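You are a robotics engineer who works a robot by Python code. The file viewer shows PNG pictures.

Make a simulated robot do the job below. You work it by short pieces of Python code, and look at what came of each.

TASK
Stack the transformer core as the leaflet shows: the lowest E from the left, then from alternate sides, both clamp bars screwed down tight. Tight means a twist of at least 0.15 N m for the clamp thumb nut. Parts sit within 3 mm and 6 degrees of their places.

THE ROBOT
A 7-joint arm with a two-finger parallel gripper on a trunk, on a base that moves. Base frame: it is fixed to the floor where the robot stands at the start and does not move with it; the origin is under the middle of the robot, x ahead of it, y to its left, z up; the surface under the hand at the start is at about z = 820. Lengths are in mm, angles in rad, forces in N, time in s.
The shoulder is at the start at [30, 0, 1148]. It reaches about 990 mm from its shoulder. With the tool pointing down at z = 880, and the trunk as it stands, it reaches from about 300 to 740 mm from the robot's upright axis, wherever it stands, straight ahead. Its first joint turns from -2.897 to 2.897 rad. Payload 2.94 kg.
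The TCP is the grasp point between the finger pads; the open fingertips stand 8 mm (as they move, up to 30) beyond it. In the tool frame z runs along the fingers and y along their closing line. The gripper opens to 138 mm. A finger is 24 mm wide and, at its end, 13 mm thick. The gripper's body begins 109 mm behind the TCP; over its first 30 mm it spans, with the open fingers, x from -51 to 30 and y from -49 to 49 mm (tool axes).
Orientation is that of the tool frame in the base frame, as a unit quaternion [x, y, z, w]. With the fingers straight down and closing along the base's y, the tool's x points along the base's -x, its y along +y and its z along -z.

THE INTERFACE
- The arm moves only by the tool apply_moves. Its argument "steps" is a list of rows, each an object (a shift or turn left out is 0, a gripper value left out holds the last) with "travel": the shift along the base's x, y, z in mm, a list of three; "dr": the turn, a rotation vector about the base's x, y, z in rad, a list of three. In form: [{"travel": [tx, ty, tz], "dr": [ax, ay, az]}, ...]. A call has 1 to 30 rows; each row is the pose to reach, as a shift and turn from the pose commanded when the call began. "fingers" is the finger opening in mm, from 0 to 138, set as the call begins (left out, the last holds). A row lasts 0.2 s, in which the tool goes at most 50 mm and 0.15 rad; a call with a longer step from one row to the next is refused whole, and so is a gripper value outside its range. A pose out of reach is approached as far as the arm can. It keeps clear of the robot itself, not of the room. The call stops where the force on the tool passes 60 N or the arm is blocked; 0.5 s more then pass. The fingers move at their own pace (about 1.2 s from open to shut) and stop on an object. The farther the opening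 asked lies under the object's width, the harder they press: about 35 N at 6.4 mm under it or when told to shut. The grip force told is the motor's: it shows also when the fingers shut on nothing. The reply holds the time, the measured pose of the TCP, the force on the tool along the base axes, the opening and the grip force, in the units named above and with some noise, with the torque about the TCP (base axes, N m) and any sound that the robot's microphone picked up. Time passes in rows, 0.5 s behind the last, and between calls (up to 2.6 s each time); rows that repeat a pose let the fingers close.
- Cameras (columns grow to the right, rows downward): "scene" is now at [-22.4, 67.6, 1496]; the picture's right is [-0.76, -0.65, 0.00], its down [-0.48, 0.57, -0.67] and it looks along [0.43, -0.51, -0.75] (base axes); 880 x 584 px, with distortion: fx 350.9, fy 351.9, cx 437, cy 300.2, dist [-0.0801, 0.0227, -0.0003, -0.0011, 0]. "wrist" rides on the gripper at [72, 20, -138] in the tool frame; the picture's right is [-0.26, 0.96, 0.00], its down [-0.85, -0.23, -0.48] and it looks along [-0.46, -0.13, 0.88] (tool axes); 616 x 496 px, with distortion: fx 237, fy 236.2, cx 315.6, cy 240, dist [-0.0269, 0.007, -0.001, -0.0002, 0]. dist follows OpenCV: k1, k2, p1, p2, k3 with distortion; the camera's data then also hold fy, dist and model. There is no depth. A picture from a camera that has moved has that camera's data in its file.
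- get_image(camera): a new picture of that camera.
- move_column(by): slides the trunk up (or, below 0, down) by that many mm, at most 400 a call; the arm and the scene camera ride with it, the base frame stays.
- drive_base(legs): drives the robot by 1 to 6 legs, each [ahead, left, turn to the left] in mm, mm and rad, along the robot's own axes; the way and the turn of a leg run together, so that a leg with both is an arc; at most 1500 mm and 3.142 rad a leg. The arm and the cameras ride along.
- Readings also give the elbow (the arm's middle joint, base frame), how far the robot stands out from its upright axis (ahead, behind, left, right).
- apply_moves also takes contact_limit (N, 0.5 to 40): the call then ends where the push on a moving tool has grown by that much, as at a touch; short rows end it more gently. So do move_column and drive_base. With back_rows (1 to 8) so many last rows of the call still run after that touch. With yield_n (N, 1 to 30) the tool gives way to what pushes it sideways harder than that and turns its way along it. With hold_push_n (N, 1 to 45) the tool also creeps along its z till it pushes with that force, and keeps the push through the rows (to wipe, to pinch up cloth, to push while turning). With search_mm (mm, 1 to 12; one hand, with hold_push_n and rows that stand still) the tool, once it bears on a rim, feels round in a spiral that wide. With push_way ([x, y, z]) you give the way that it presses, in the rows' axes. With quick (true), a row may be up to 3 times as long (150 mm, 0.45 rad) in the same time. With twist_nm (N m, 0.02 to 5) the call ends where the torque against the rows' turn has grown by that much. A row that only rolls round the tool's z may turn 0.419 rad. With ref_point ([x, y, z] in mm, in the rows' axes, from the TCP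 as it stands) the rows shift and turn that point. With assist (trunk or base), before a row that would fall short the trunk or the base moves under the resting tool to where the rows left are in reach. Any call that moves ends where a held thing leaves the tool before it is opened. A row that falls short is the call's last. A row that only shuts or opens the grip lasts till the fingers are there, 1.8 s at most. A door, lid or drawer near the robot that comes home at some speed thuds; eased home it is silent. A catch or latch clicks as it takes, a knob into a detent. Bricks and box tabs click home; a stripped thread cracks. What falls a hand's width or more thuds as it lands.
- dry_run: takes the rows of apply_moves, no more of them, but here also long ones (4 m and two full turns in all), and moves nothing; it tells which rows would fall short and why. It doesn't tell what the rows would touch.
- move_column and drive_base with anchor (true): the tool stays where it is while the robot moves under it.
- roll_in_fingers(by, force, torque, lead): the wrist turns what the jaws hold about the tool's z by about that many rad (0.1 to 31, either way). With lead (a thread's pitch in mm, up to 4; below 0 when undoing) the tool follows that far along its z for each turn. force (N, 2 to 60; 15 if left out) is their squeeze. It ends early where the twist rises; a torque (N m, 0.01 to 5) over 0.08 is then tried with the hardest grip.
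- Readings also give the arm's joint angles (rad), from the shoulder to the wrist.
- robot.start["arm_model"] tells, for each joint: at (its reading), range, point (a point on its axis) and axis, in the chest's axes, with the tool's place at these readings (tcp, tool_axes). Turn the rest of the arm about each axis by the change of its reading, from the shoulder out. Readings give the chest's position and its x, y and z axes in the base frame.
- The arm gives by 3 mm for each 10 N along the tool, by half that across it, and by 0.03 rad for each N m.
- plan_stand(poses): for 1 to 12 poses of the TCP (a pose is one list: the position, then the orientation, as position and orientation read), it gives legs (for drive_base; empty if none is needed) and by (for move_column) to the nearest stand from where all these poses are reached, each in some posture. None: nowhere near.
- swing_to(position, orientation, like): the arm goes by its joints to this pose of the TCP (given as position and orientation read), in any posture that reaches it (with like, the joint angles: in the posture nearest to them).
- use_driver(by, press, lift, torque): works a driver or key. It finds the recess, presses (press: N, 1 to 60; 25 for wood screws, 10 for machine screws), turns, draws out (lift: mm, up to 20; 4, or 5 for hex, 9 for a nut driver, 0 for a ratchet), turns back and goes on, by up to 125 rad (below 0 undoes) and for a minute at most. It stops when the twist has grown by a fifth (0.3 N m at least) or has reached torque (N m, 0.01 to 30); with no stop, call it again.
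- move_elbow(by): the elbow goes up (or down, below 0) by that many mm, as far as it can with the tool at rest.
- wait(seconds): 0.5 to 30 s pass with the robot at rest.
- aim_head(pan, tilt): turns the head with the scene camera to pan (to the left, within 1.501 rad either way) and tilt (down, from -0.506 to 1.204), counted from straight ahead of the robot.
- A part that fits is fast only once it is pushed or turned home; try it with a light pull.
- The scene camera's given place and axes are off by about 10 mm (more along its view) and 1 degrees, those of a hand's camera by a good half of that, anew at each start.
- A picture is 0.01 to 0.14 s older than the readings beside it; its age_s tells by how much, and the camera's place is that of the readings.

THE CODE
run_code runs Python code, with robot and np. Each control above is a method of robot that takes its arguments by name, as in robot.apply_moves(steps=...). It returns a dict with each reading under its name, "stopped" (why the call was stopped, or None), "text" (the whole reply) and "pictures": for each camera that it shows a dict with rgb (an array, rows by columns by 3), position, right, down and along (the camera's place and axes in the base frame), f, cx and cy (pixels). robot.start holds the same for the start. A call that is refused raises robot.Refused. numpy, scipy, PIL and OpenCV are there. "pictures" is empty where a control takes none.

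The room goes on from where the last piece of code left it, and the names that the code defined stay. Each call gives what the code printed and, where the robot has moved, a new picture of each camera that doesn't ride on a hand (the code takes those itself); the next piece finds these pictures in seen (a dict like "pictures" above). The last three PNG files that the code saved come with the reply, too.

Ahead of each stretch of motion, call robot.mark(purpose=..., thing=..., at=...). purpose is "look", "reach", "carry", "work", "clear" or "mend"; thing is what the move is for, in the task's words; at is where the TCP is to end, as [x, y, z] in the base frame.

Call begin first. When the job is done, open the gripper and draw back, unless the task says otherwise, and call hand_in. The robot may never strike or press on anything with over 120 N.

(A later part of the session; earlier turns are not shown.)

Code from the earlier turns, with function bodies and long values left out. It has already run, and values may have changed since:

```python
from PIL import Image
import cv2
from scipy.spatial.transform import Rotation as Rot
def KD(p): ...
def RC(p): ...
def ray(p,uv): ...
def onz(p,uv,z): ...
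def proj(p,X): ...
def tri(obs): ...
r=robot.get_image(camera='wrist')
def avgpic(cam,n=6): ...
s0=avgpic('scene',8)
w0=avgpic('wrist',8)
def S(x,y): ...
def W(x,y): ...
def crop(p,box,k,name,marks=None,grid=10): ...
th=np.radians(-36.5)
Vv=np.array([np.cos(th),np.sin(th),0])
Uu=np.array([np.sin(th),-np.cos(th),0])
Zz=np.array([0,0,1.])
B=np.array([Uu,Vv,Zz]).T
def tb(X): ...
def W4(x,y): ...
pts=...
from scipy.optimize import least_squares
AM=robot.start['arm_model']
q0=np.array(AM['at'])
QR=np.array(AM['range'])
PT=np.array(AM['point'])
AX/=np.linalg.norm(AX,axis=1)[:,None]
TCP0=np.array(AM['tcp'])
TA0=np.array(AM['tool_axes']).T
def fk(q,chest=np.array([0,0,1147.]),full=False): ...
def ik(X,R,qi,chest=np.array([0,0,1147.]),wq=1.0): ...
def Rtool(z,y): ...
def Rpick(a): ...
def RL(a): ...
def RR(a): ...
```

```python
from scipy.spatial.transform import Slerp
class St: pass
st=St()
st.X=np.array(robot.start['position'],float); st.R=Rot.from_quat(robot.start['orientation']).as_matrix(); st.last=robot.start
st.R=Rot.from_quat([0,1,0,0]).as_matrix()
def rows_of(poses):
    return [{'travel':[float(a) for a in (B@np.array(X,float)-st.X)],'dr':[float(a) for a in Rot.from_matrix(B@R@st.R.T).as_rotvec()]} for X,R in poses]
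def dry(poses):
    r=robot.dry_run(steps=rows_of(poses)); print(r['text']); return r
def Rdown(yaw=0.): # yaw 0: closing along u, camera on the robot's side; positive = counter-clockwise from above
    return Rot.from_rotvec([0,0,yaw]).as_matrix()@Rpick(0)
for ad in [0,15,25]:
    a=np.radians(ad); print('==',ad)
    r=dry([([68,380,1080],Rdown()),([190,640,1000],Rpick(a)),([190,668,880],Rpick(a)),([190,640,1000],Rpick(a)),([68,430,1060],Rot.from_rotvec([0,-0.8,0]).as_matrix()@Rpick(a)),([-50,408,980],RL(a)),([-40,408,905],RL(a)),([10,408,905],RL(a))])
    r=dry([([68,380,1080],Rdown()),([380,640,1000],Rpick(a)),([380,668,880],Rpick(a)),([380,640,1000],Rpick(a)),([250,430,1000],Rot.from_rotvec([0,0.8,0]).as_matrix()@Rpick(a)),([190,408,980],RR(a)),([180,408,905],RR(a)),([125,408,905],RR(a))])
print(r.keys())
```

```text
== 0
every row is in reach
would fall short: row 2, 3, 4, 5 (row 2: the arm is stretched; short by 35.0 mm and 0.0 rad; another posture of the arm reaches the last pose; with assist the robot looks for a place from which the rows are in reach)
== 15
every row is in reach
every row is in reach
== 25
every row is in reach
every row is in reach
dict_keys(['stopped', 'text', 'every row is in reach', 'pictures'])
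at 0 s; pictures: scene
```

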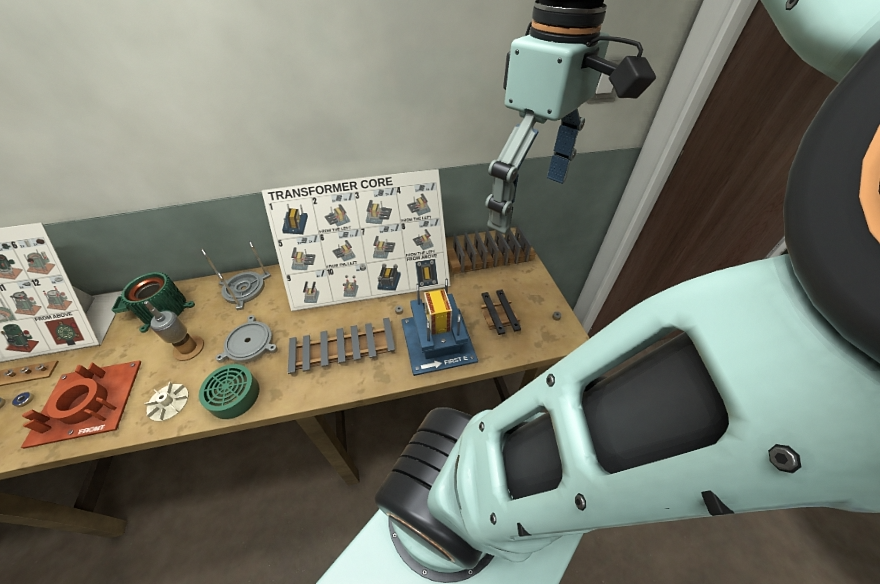

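```python
def rint(R0,R1,t): return Rot.from_rotvec(t*Rot.from_matrix(R1@R0.T).as_rotvec()).as_matrix()@R0
def cur(): return tb(st.X),B.T@st.R
def meas(r=None):
    r=r or st.last
    return tb(r['position']),B.T@Rot.from_quat(r['orientation']).as_matrix()
def path(wps,v=42.,w=0.135,blend=40.,start=None,ein=True,eout=True):
    W=[start or cur()]+[(np.array(p[0],float),p[1]) for p in wps]
    bl=[0]+[(p[2] if len(p)>2 else blend) for p in wps]
    def lerp(a,b,t): return a[0]+(b[0]-a[0])*t,rint(a[1],b[1],t)
    def L(a,b): return max(np.linalg.norm(b[0]-a[0]),np.linalg.norm(Rot.from_matrix(b[1]@a[1].T).as_rotvec())*v/w,1e-6)
    D=[W[0]];n=len(W)
    prev=W[0]
    for i in range(1,n):
        if i<n-1 and bl[i]>0:
            a=lerp(W[i],W[i-1],min(.5,bl[i]/L(W[i],W[i-1])));b=lerp(W[i],W[i+1],min(.5,bl[i]/L(W[i],W[i+1])))
            D+=[lerp(prev,a,t) for t in np.linspace(0,1,25)[1:]]
            D+=[lerp(lerp(a,W[i],t),lerp(W[i],b,t),t) for t in np.linspace(0,1,17)[1:]];prev=b
        else:
            D+=[lerp(prev,W[i],t) for t in np.linspace(0,1,25)[1:]];prev=W[i]
    c=np.r_[0,np.cumsum([L(D[i],D[i+1]) for i in range(len(D)-1)])]
    for N in range(1,200):
        k=np.arange(N)
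        sp=np.ones(N)
        if ein: sp=np.minimum(sp,(k+1)/2.5)
        if eout: sp=np.minimum(sp,(N-k-0.3)/3.)
        if sp.sum()*v>=c[-1]: break
    s=np.cumsum(sp)/sp.sum()*c[-1]
    out=[]
    for x in s:
        j=min(np.searchsorted(c,x),len(c)-1);j=max(j,1)
        out.append(lerp(D[j-1],D[j],np.clip((x-c[j-1])/(c[j]-c[j-1]),0,1)))
    return out
def show(r):
    X,R=meas(r);Xc,Rc=cur()
    print('t %.1f'%r['clock'],'X',X,'dX',X-Xc,'dR',np.round(Rot.from_matrix(R@Rc.T).as_rotvec(),3).tolist(),'F',tb(r['wrist_force']),'T',tb(r['torque']),'open',r['opening'],'grip',r['gripper_force'],'stop',r['stopped'])
    for l in r['text'].split('\n'):
        if l.split(':')[0] not in ['clock','position','orientation','wrist_force','torque','opening','gripper_force','joint angles','elbow','trunk travel left (down, up)','robot x, y, heading','stands out','chest position','chest axes','head pan, tilt']: print('   |',l)
def run(poses,quiet=False,**kw):
    for i in range(0,len(poses),30):
        ch=poses[i:i+30]
        r=robot.apply_moves(steps=rows_of(ch),**kw); st.last=r
        if r['stopped']:
            st.X=np.array(r['position'],float); st.R=B@ch[-1][1] if np.linalg.norm(Rot.from_matrix(meas(r)[1]@ch[-1][1].T).as_rotvec())<0.03 else Rot.from_quat(r['orientation']).as_matrix()
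            show(r); return r
        st.X=B@np.array(ch[-1][0],float); st.R=B@ch[-1][1]
    if not quiet: show(r)
    return r
def go(wps,v=42.,w=0.135,blend=40.,**kw): return run(path(wps,v,w,blend),**kw)
def mark(purpose,thing,X): robot.mark(purpose=purpose,thing=thing,at=[float(a) for a in B@np.array(X,float)])
PIC={'s0':s0,'w0':w0}
def snap(name,cam='wrist',n=5):
    p=avgpic(cam,n); p['tcp']=meas(); p['open']=st.last['opening']; p['q']=st.last['joint angles']; PIC[name]=p; return p
print([robot.get_image(camera='wrist')['pictures']['wrist']['position'] for i in range(3)])
A=np.radians(20)
mark('look','coil fixture and leaflet',[75,400,1040])
r=go([([75,400,1040],Rpick(A))])
print(r['text'])
p=snap('w1'); crop(p,(0,0,616,496),2,'a.png',grid=20)
```

```text
[array([  69.2, -284.2, 1403. ]), array([  69.2, -284.2, 1403. ]), array([  69.2, -284.2, 1403. ])]
t 2.3 X [  73.72  400.01 1039.3 ] dX [-1.28  0.01 -0.7 ] dR [-0.0, 0.0, 0.003] F [-1.04  0.23  0.6 ] T [ 0.02  0.03 -0.02] open 138.1 grip 0.1 stop None
   | joints allow a turn about the tool's z of: [3.316, -3.84]
clock: 2.3
position: [277.7, -297.2, 1039.3]
orientation: [0.307, 0.936, -0.054, 0.165]
wrist_force: [0.8, 0.7, 0.6]
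torque: [0.01, -0.03, -0.02]
opening: 138.1
gripper_force: 0.1
joint angles: [-0.255, -0.117, -1.155, 2.367, -0.026, 0.487, -0.26]
elbow: [13.4, -40.6, 1508.7]
joints allow a turn about the tool's z of: [3.316, -3.84]
trunk travel left (down, up): [-368.0, 86.0]
robot x, y, heading: [1.5, -1.5, 0.004]
stands out: [337.0, 283.0, 283.0, 371.0]
chest position: [-0.4, -0.1, 1147.1]
chest axes: [[1.0, 0.0, 0.0001], [0.0, 1.0, 0.0001], [-0.0001, -0.0001, 1.0]]
head pan, tilt: [-0.864, 0.841]
at 2 s; pictures: scene, a.png
```

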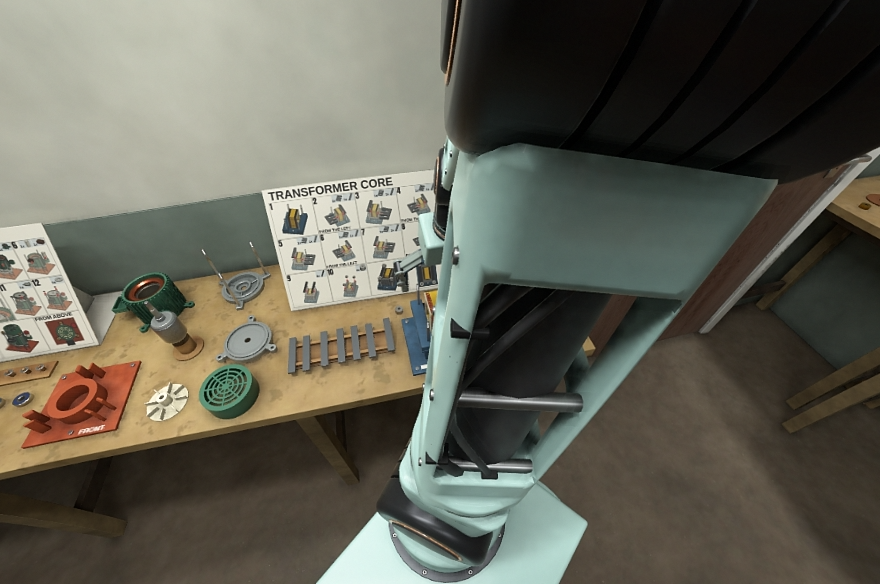

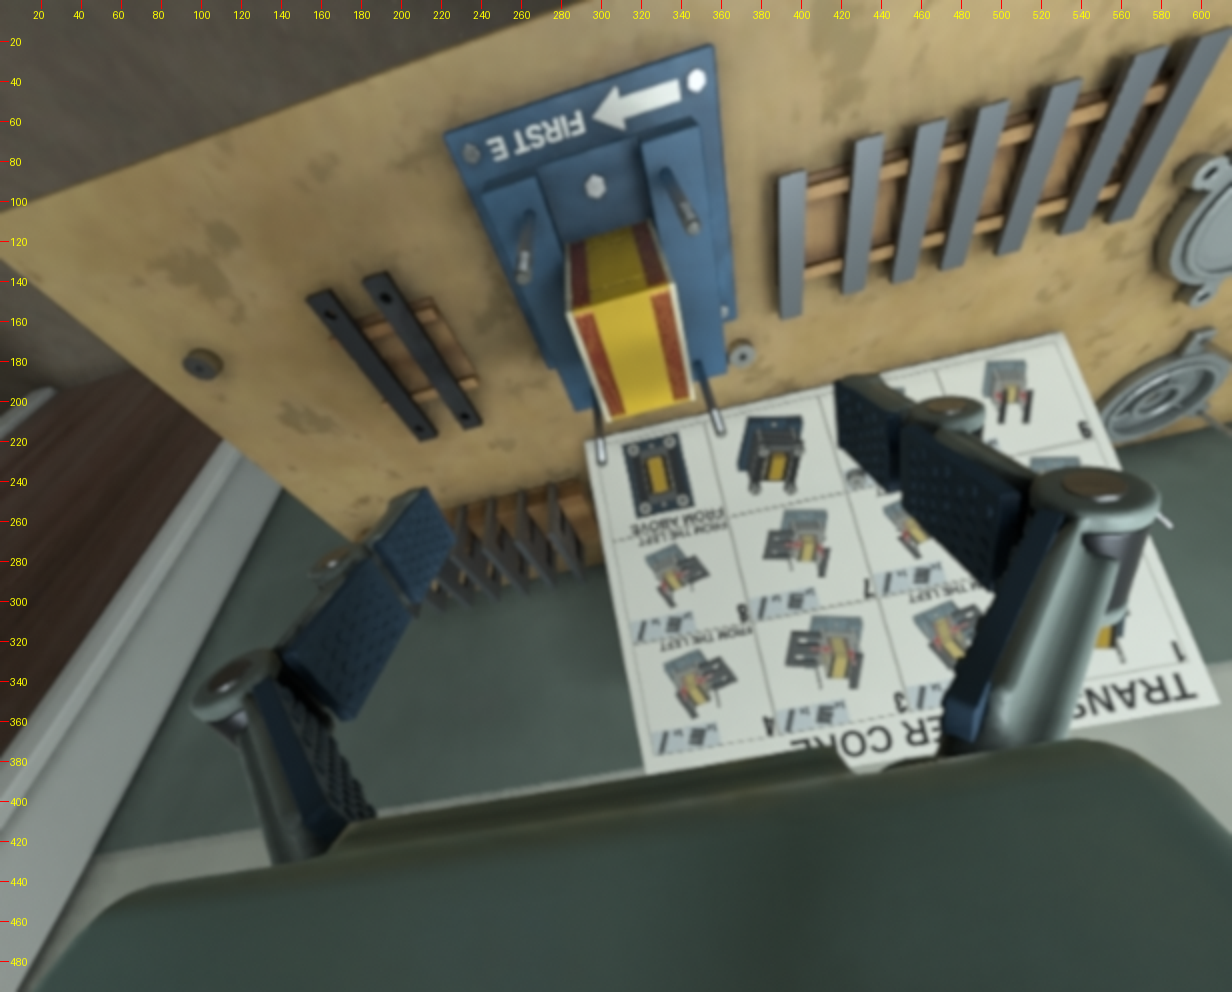

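```python
def sharp(rgb,s=1.0,a=1.2):
    f=rgb.astype(np.float32); return np.clip(f+a*(f-cv2.GaussianBlur(f,(0,0),s)),0,255).astype(np.uint8)
def ortho(p,O,e1,e2,r1,r2,k,name=None,grid=10,gain=1.0,lines=False,marks=None):
    from PIL import ImageDraw
    a=np.arange(r1[0],r1[1],1/k)+.5/k;b=np.arange(r2[1],r2[0],-1/k)-.5/k
    AA,BB=np.meshgrid(a,b)
    X=(np.array(O,float)+AA[...,None]*np.array(e1,float)+BB[...,None]*np.array(e2,float)).reshape(-1,3)
    uv=pj(p,X).reshape(*AA.shape,2).astype(np.float32)
    im=cv2.remap(p['rgb'],uv[...,0],uv[...,1],cv2.INTER_CUBIC)
    im=Image.fromarray(np.clip(im*float(gain),0,255).astype(np.uint8));d=ImageDraw.Draw(im)
    if grid:
        for x in np.arange(np.ceil(r1[0]/grid)*grid,r1[1],grid):
            Xp=(x-r1[0])*k;d.line([(Xp,0),(Xp,8)],fill=(255,0,0));d.text((Xp-8,9),'%g'%x,fill=(255,255,0))
            for y in np.arange(np.ceil(r2[0]/grid)*grid,r2[1],grid): d.ellipse([Xp-1,(r2[1]-y)*k-1,Xp+1,(r2[1]-y)*k+1],fill=(255,0,0))
        for y in np.arange(np.ceil(r2[0]/grid)*grid,r2[1],grid):
            Y=(r2[1]-y)*k;d.line([(0,Y),(8,Y)],fill=(255,0,0));d.text((10,Y-5),'%g'%y,fill=(255,255,0))
    if marks is not None:
        for poly in marks:
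            d.line([((m[0]-r1[0])*k,(r2[1]-m[1])*k) for m in poly],fill=(0,255,0))
    if name: im.save(name)
    return im
CAL={'t':np.zeros(3),'r':np.zeros(3)}
def campose(p):
    R=B.T@RC(p);o=tb(p['position'])
    if p['rgb'].shape[1]==616: return o+R@CAL['t'],R@Rot.from_rotvec(CAL['r']).as_matrix()
    return o+R@CAL.get('st',np.zeros(3)),R@Rot.from_rotvec(CAL.get('sr',np.zeros(3))).as_matrix()
def pj(p,X):
    o,R=campose(p);c=(np.atleast_2d(np.array(X,float))-o)@R
    x=c[:,0]/c[:,2];y=c[:,1]/c[:,2];k1,k2,p1,p2,k3=p['dist'];r2=x*x+y*y;f=1+k1*r2+k2*r2*r2
    return np.c_[p['f']*(x*f+2*p1*x*y+p2*(r2+2*x*x))+p['cx'],p['fy']*(y*f+p1*(r2+2*y*y)+2*p2*x*y)+p['cy']]
def top(p,z,ru,rv,k,name=None,**kw): return ortho(p,[0,0,z],[1,0,0],[0,1,0],ru,rv,k,name,**kw)
w1=PIC['w1']
q=dict(w1);q['rgb']=sharp(w1['rgb'],1.2,1.5)
e2=np.array([0,152,256.]);e2/=np.linalg.norm(e2)
ortho(q,[0,579,820],[1,0,0],e2,(-120,150),(0,270),4.5,'a.png',grid=0)
crop(w1,(210,10,380,240),6,'b.png')
q=dict(s0);q['rgb']=sharp(s0['rgb'],0.8,1.0)
ortho(q,[0,579,820],[1,0,0],e2,(-280,150),(0,300),3.5,'c.png',grid=0)
```

```text
at 2 s; pictures: a.png, b.png, c.png
```

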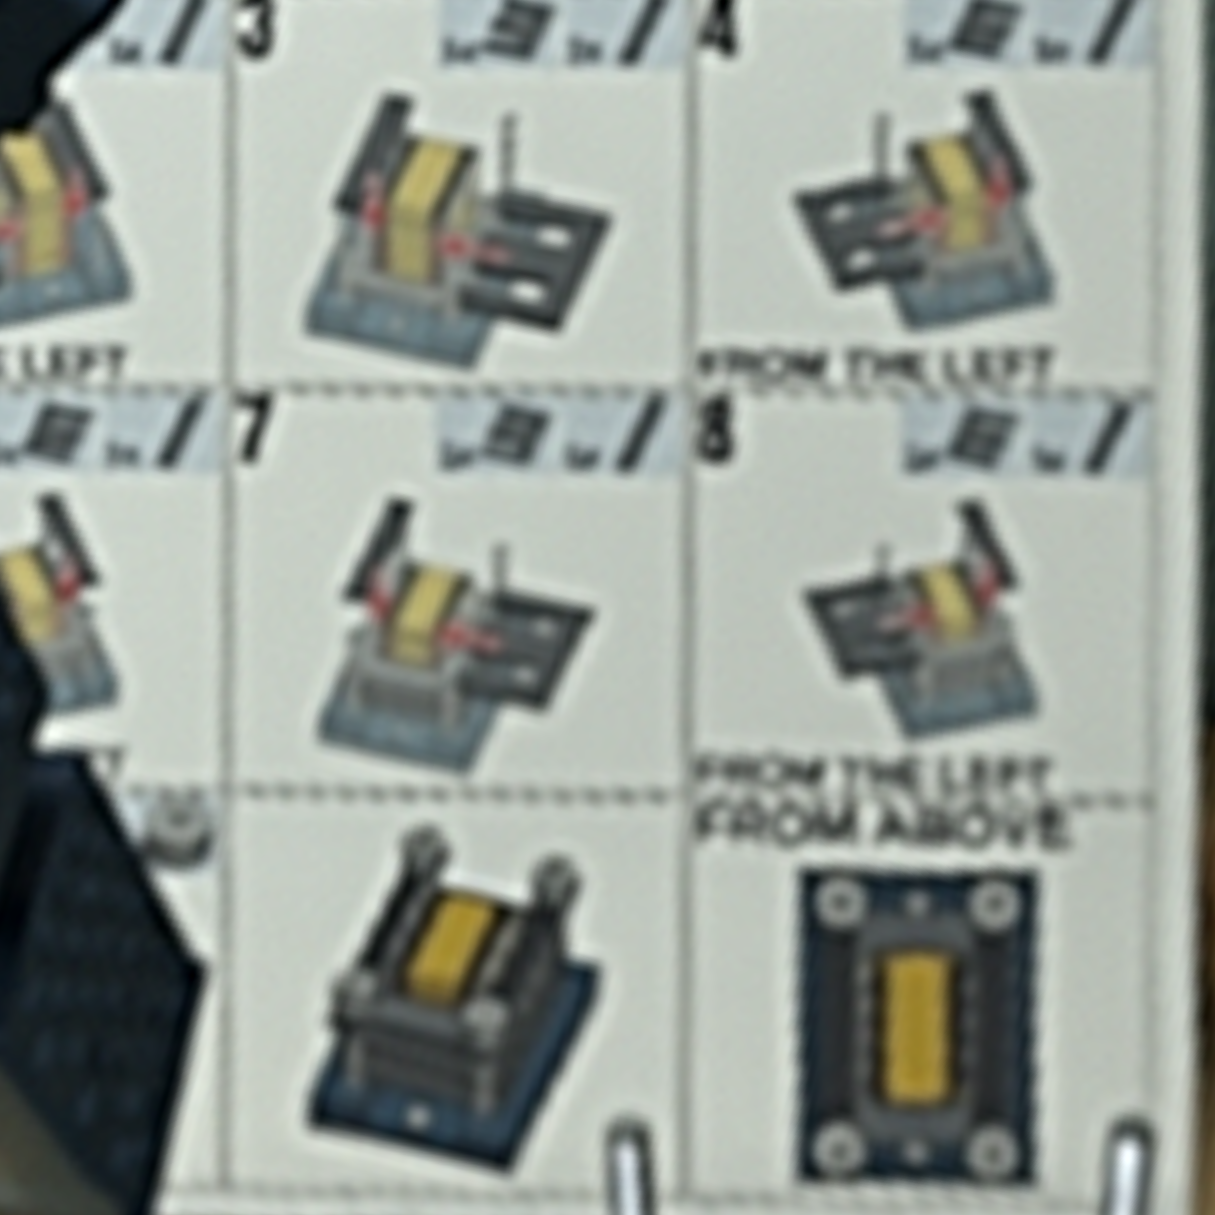

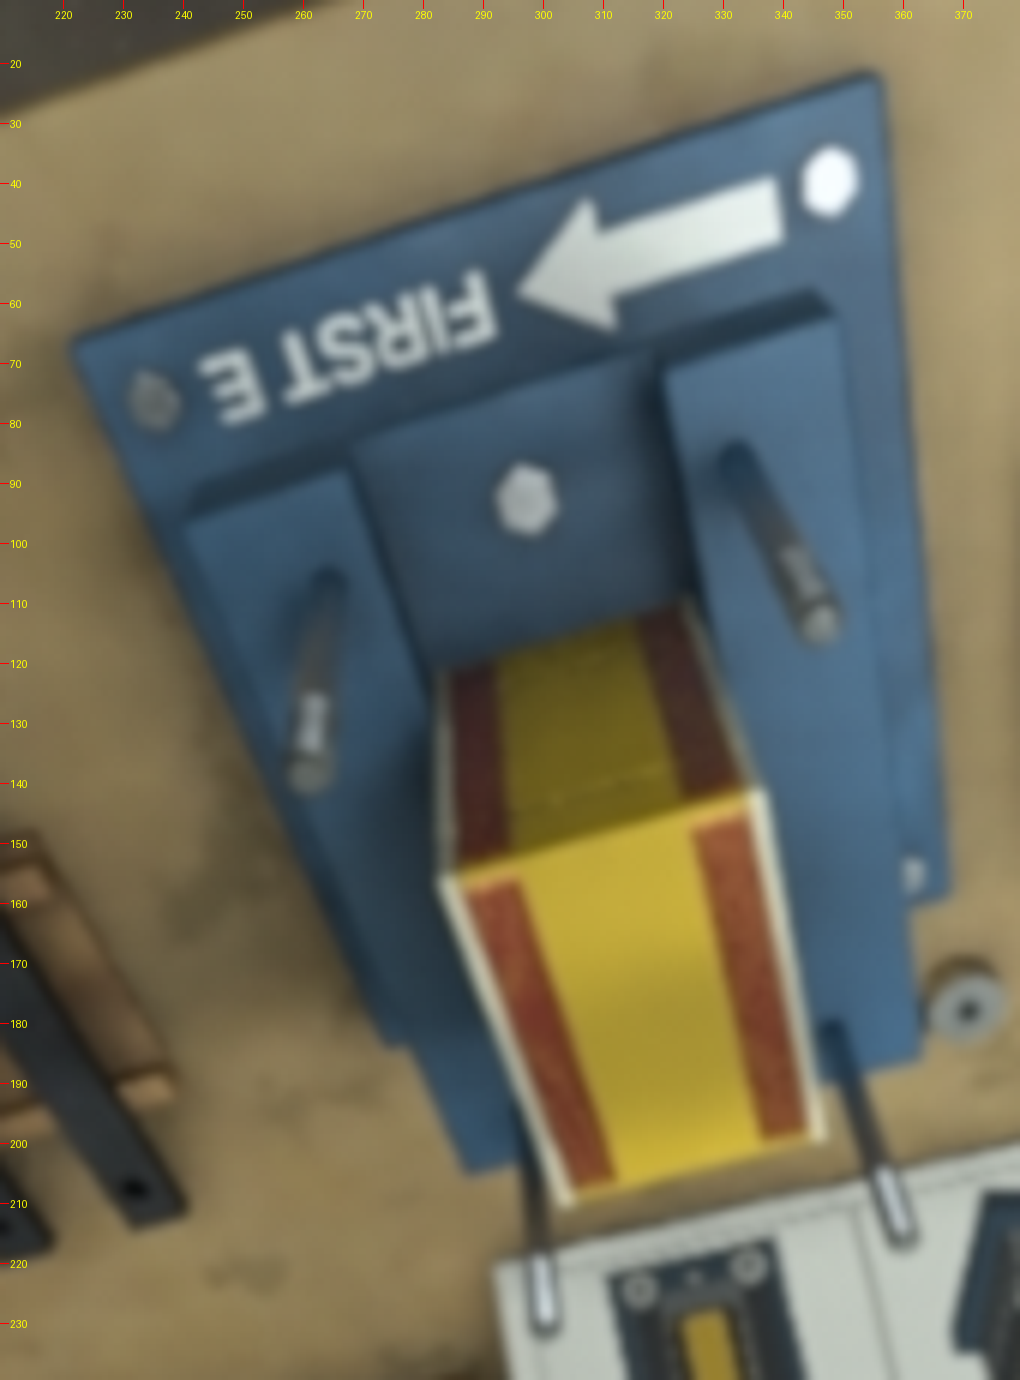

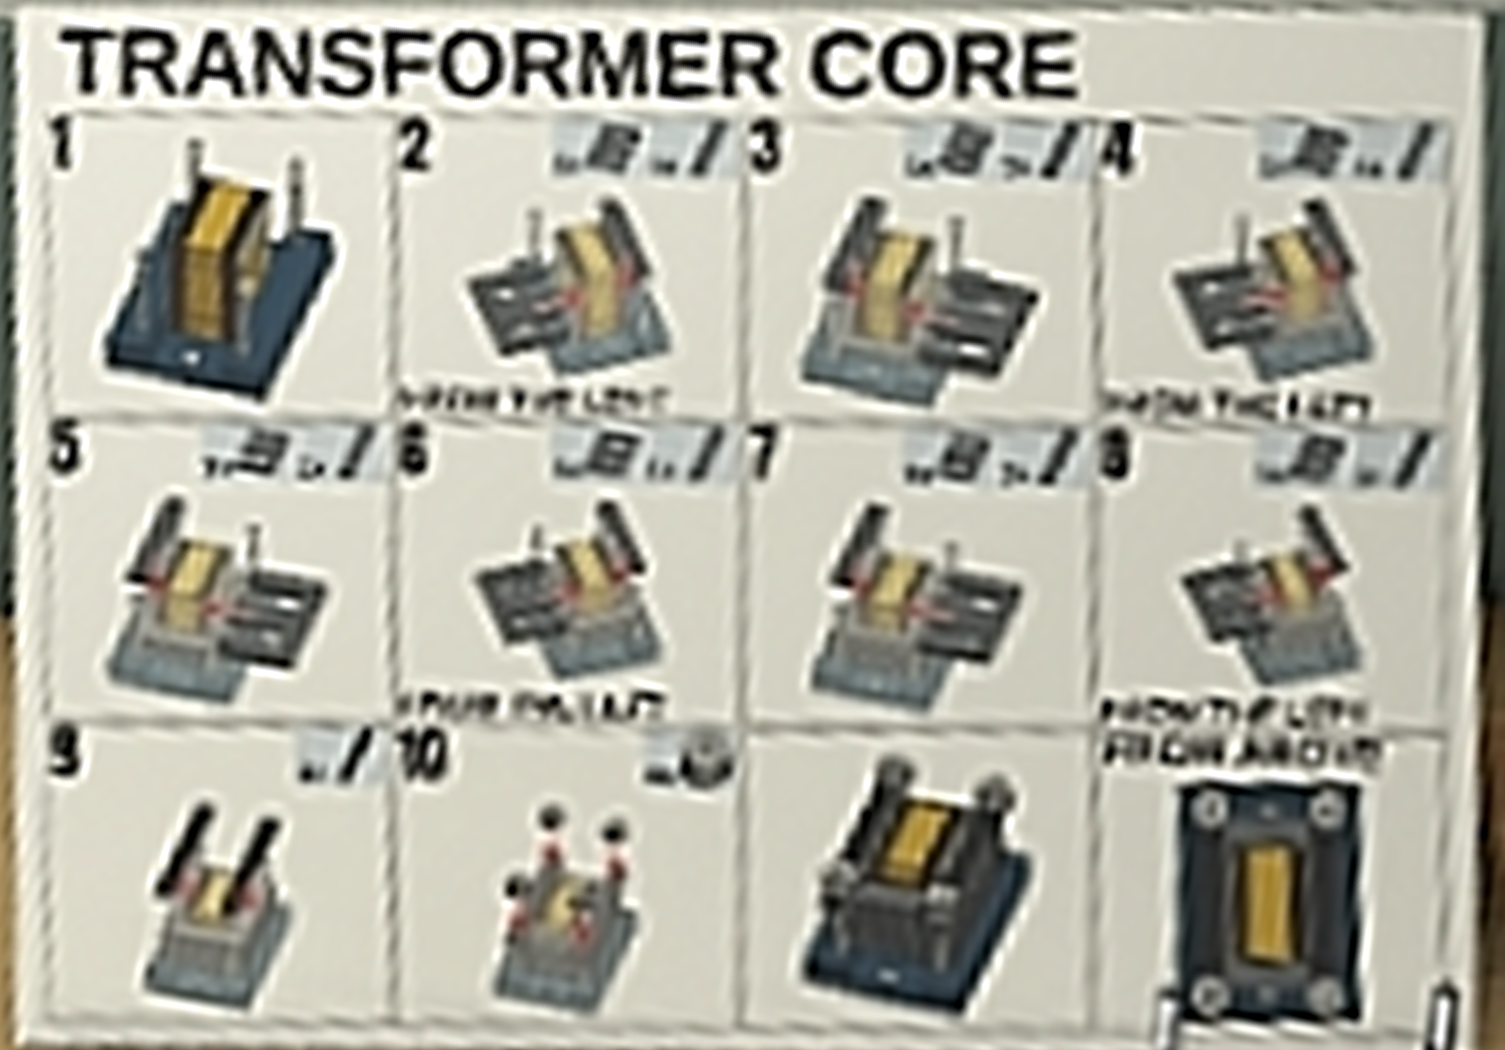

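```python
mark('reach','first E',[190,465,1000])
r=go([([190,465,1000],Rpick(A))],fingers=96)
p=snap('w2'); crop(p,(0,0,616,496),2,'a.png',grid=20)
crop(p,(330,0,520,190),6,'b.png')
print(r['joint angles'],r['elbow'])
```

```text
t 4.1 X [190.72 464.32 999.3 ] dX [ 0.72 -0.68 -0.7 ] dR [-0.003, 0.004, 0.002] F [ 0.22  0.04 -0.3 ] T [ 0.01 -0.01  0.03] open 96.1 grip 0.0 stop None
   | joints allow a turn about the tool's z of: [4.538, -3.491]
[0.387, 0.456, -0.944, 2.072, 0.944, 0.71, -1.307] [181.5, -90.4, 1460.2]
at 4 s; pictures: scene, a.png, b.png
```

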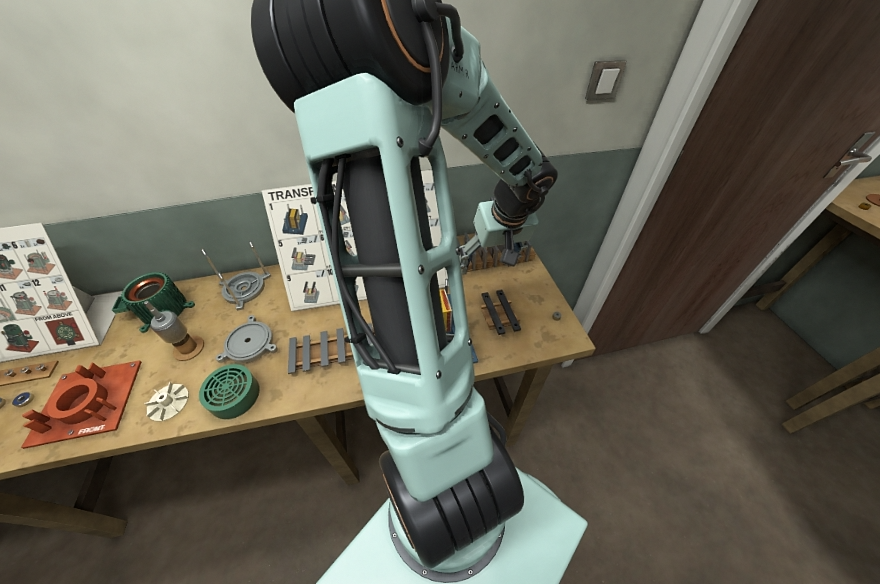

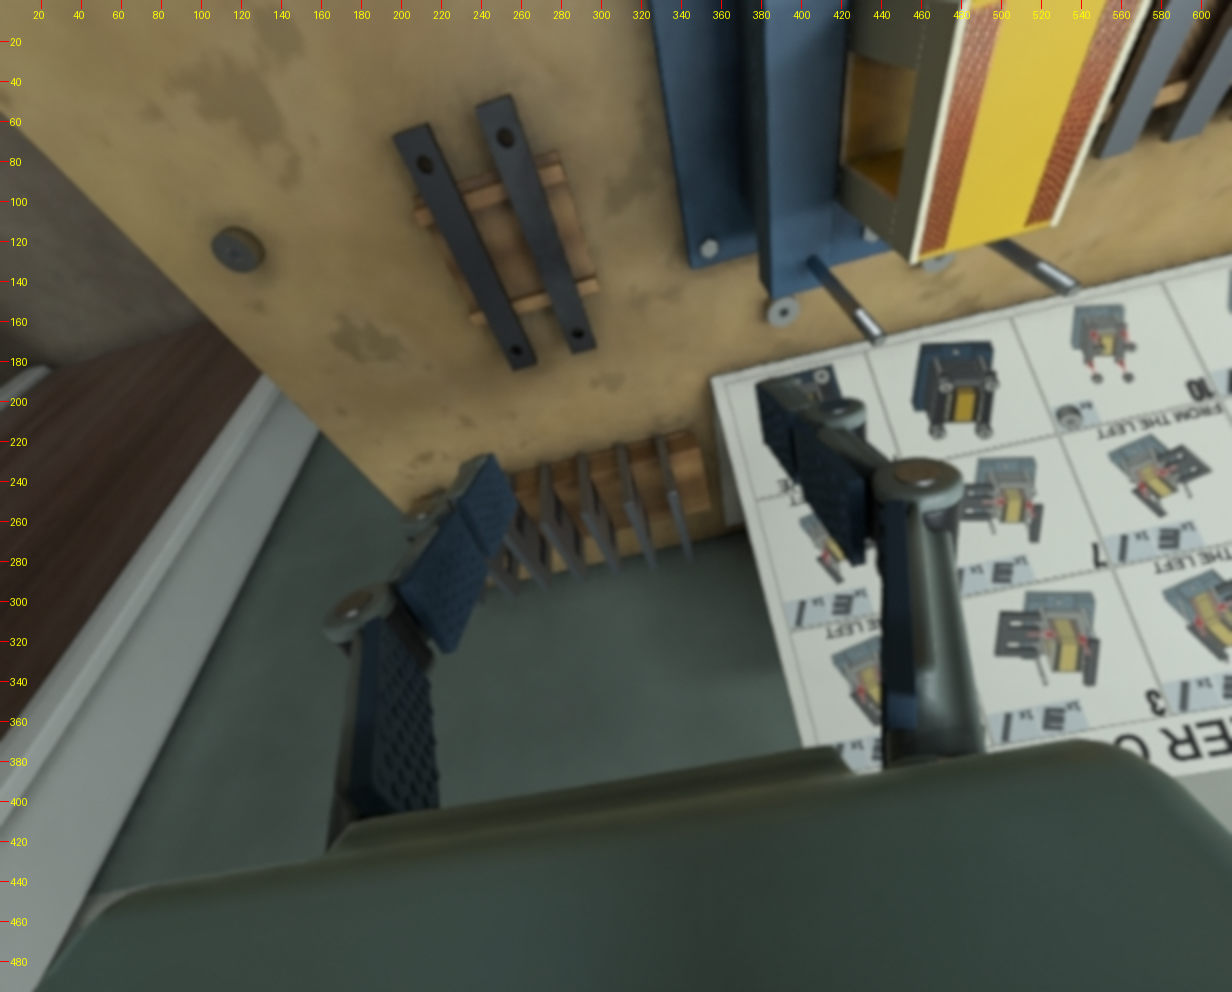

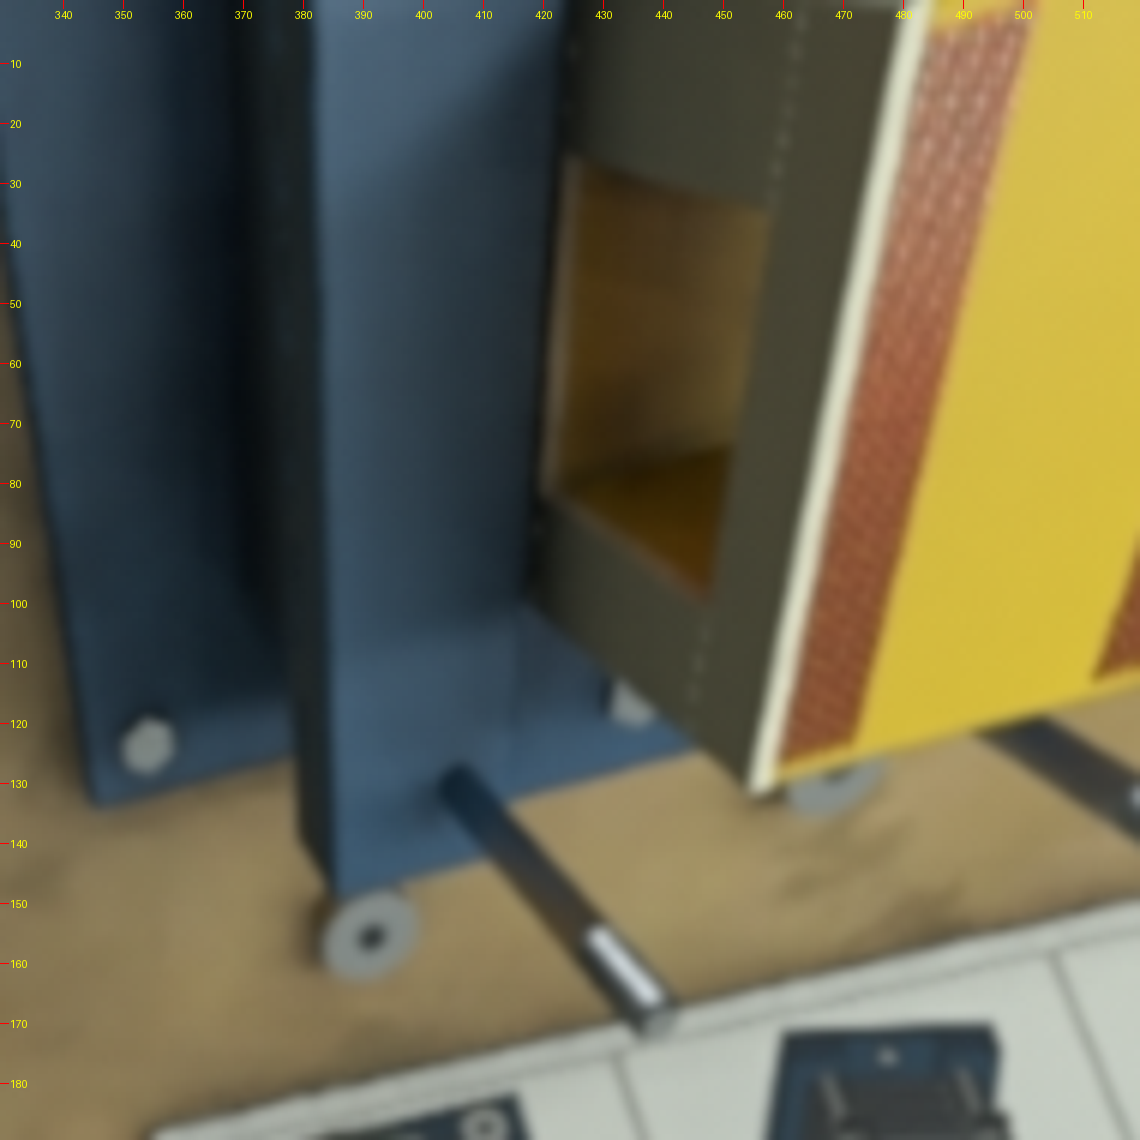

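```python
w2=PIC['w2']
def gainp(p,g=1.0,gam=1.0):
    q=dict(p);q['rgb']=np.clip(255*(p['rgb']/255.)**gam*g,0,255).astype(np.uint8);return q
crop(gainp(w2,1,0.7),(95,35,315,195),6,'a.png')
crop(gainp(w1,1,0.7),(80,120,250,230),7,'b.png')
crop(gainp(w2,1.1,0.6),(200,170,450,340),6,'c.png')
```

```text
at 4 s; pictures: a.png, b.png, c.png
```

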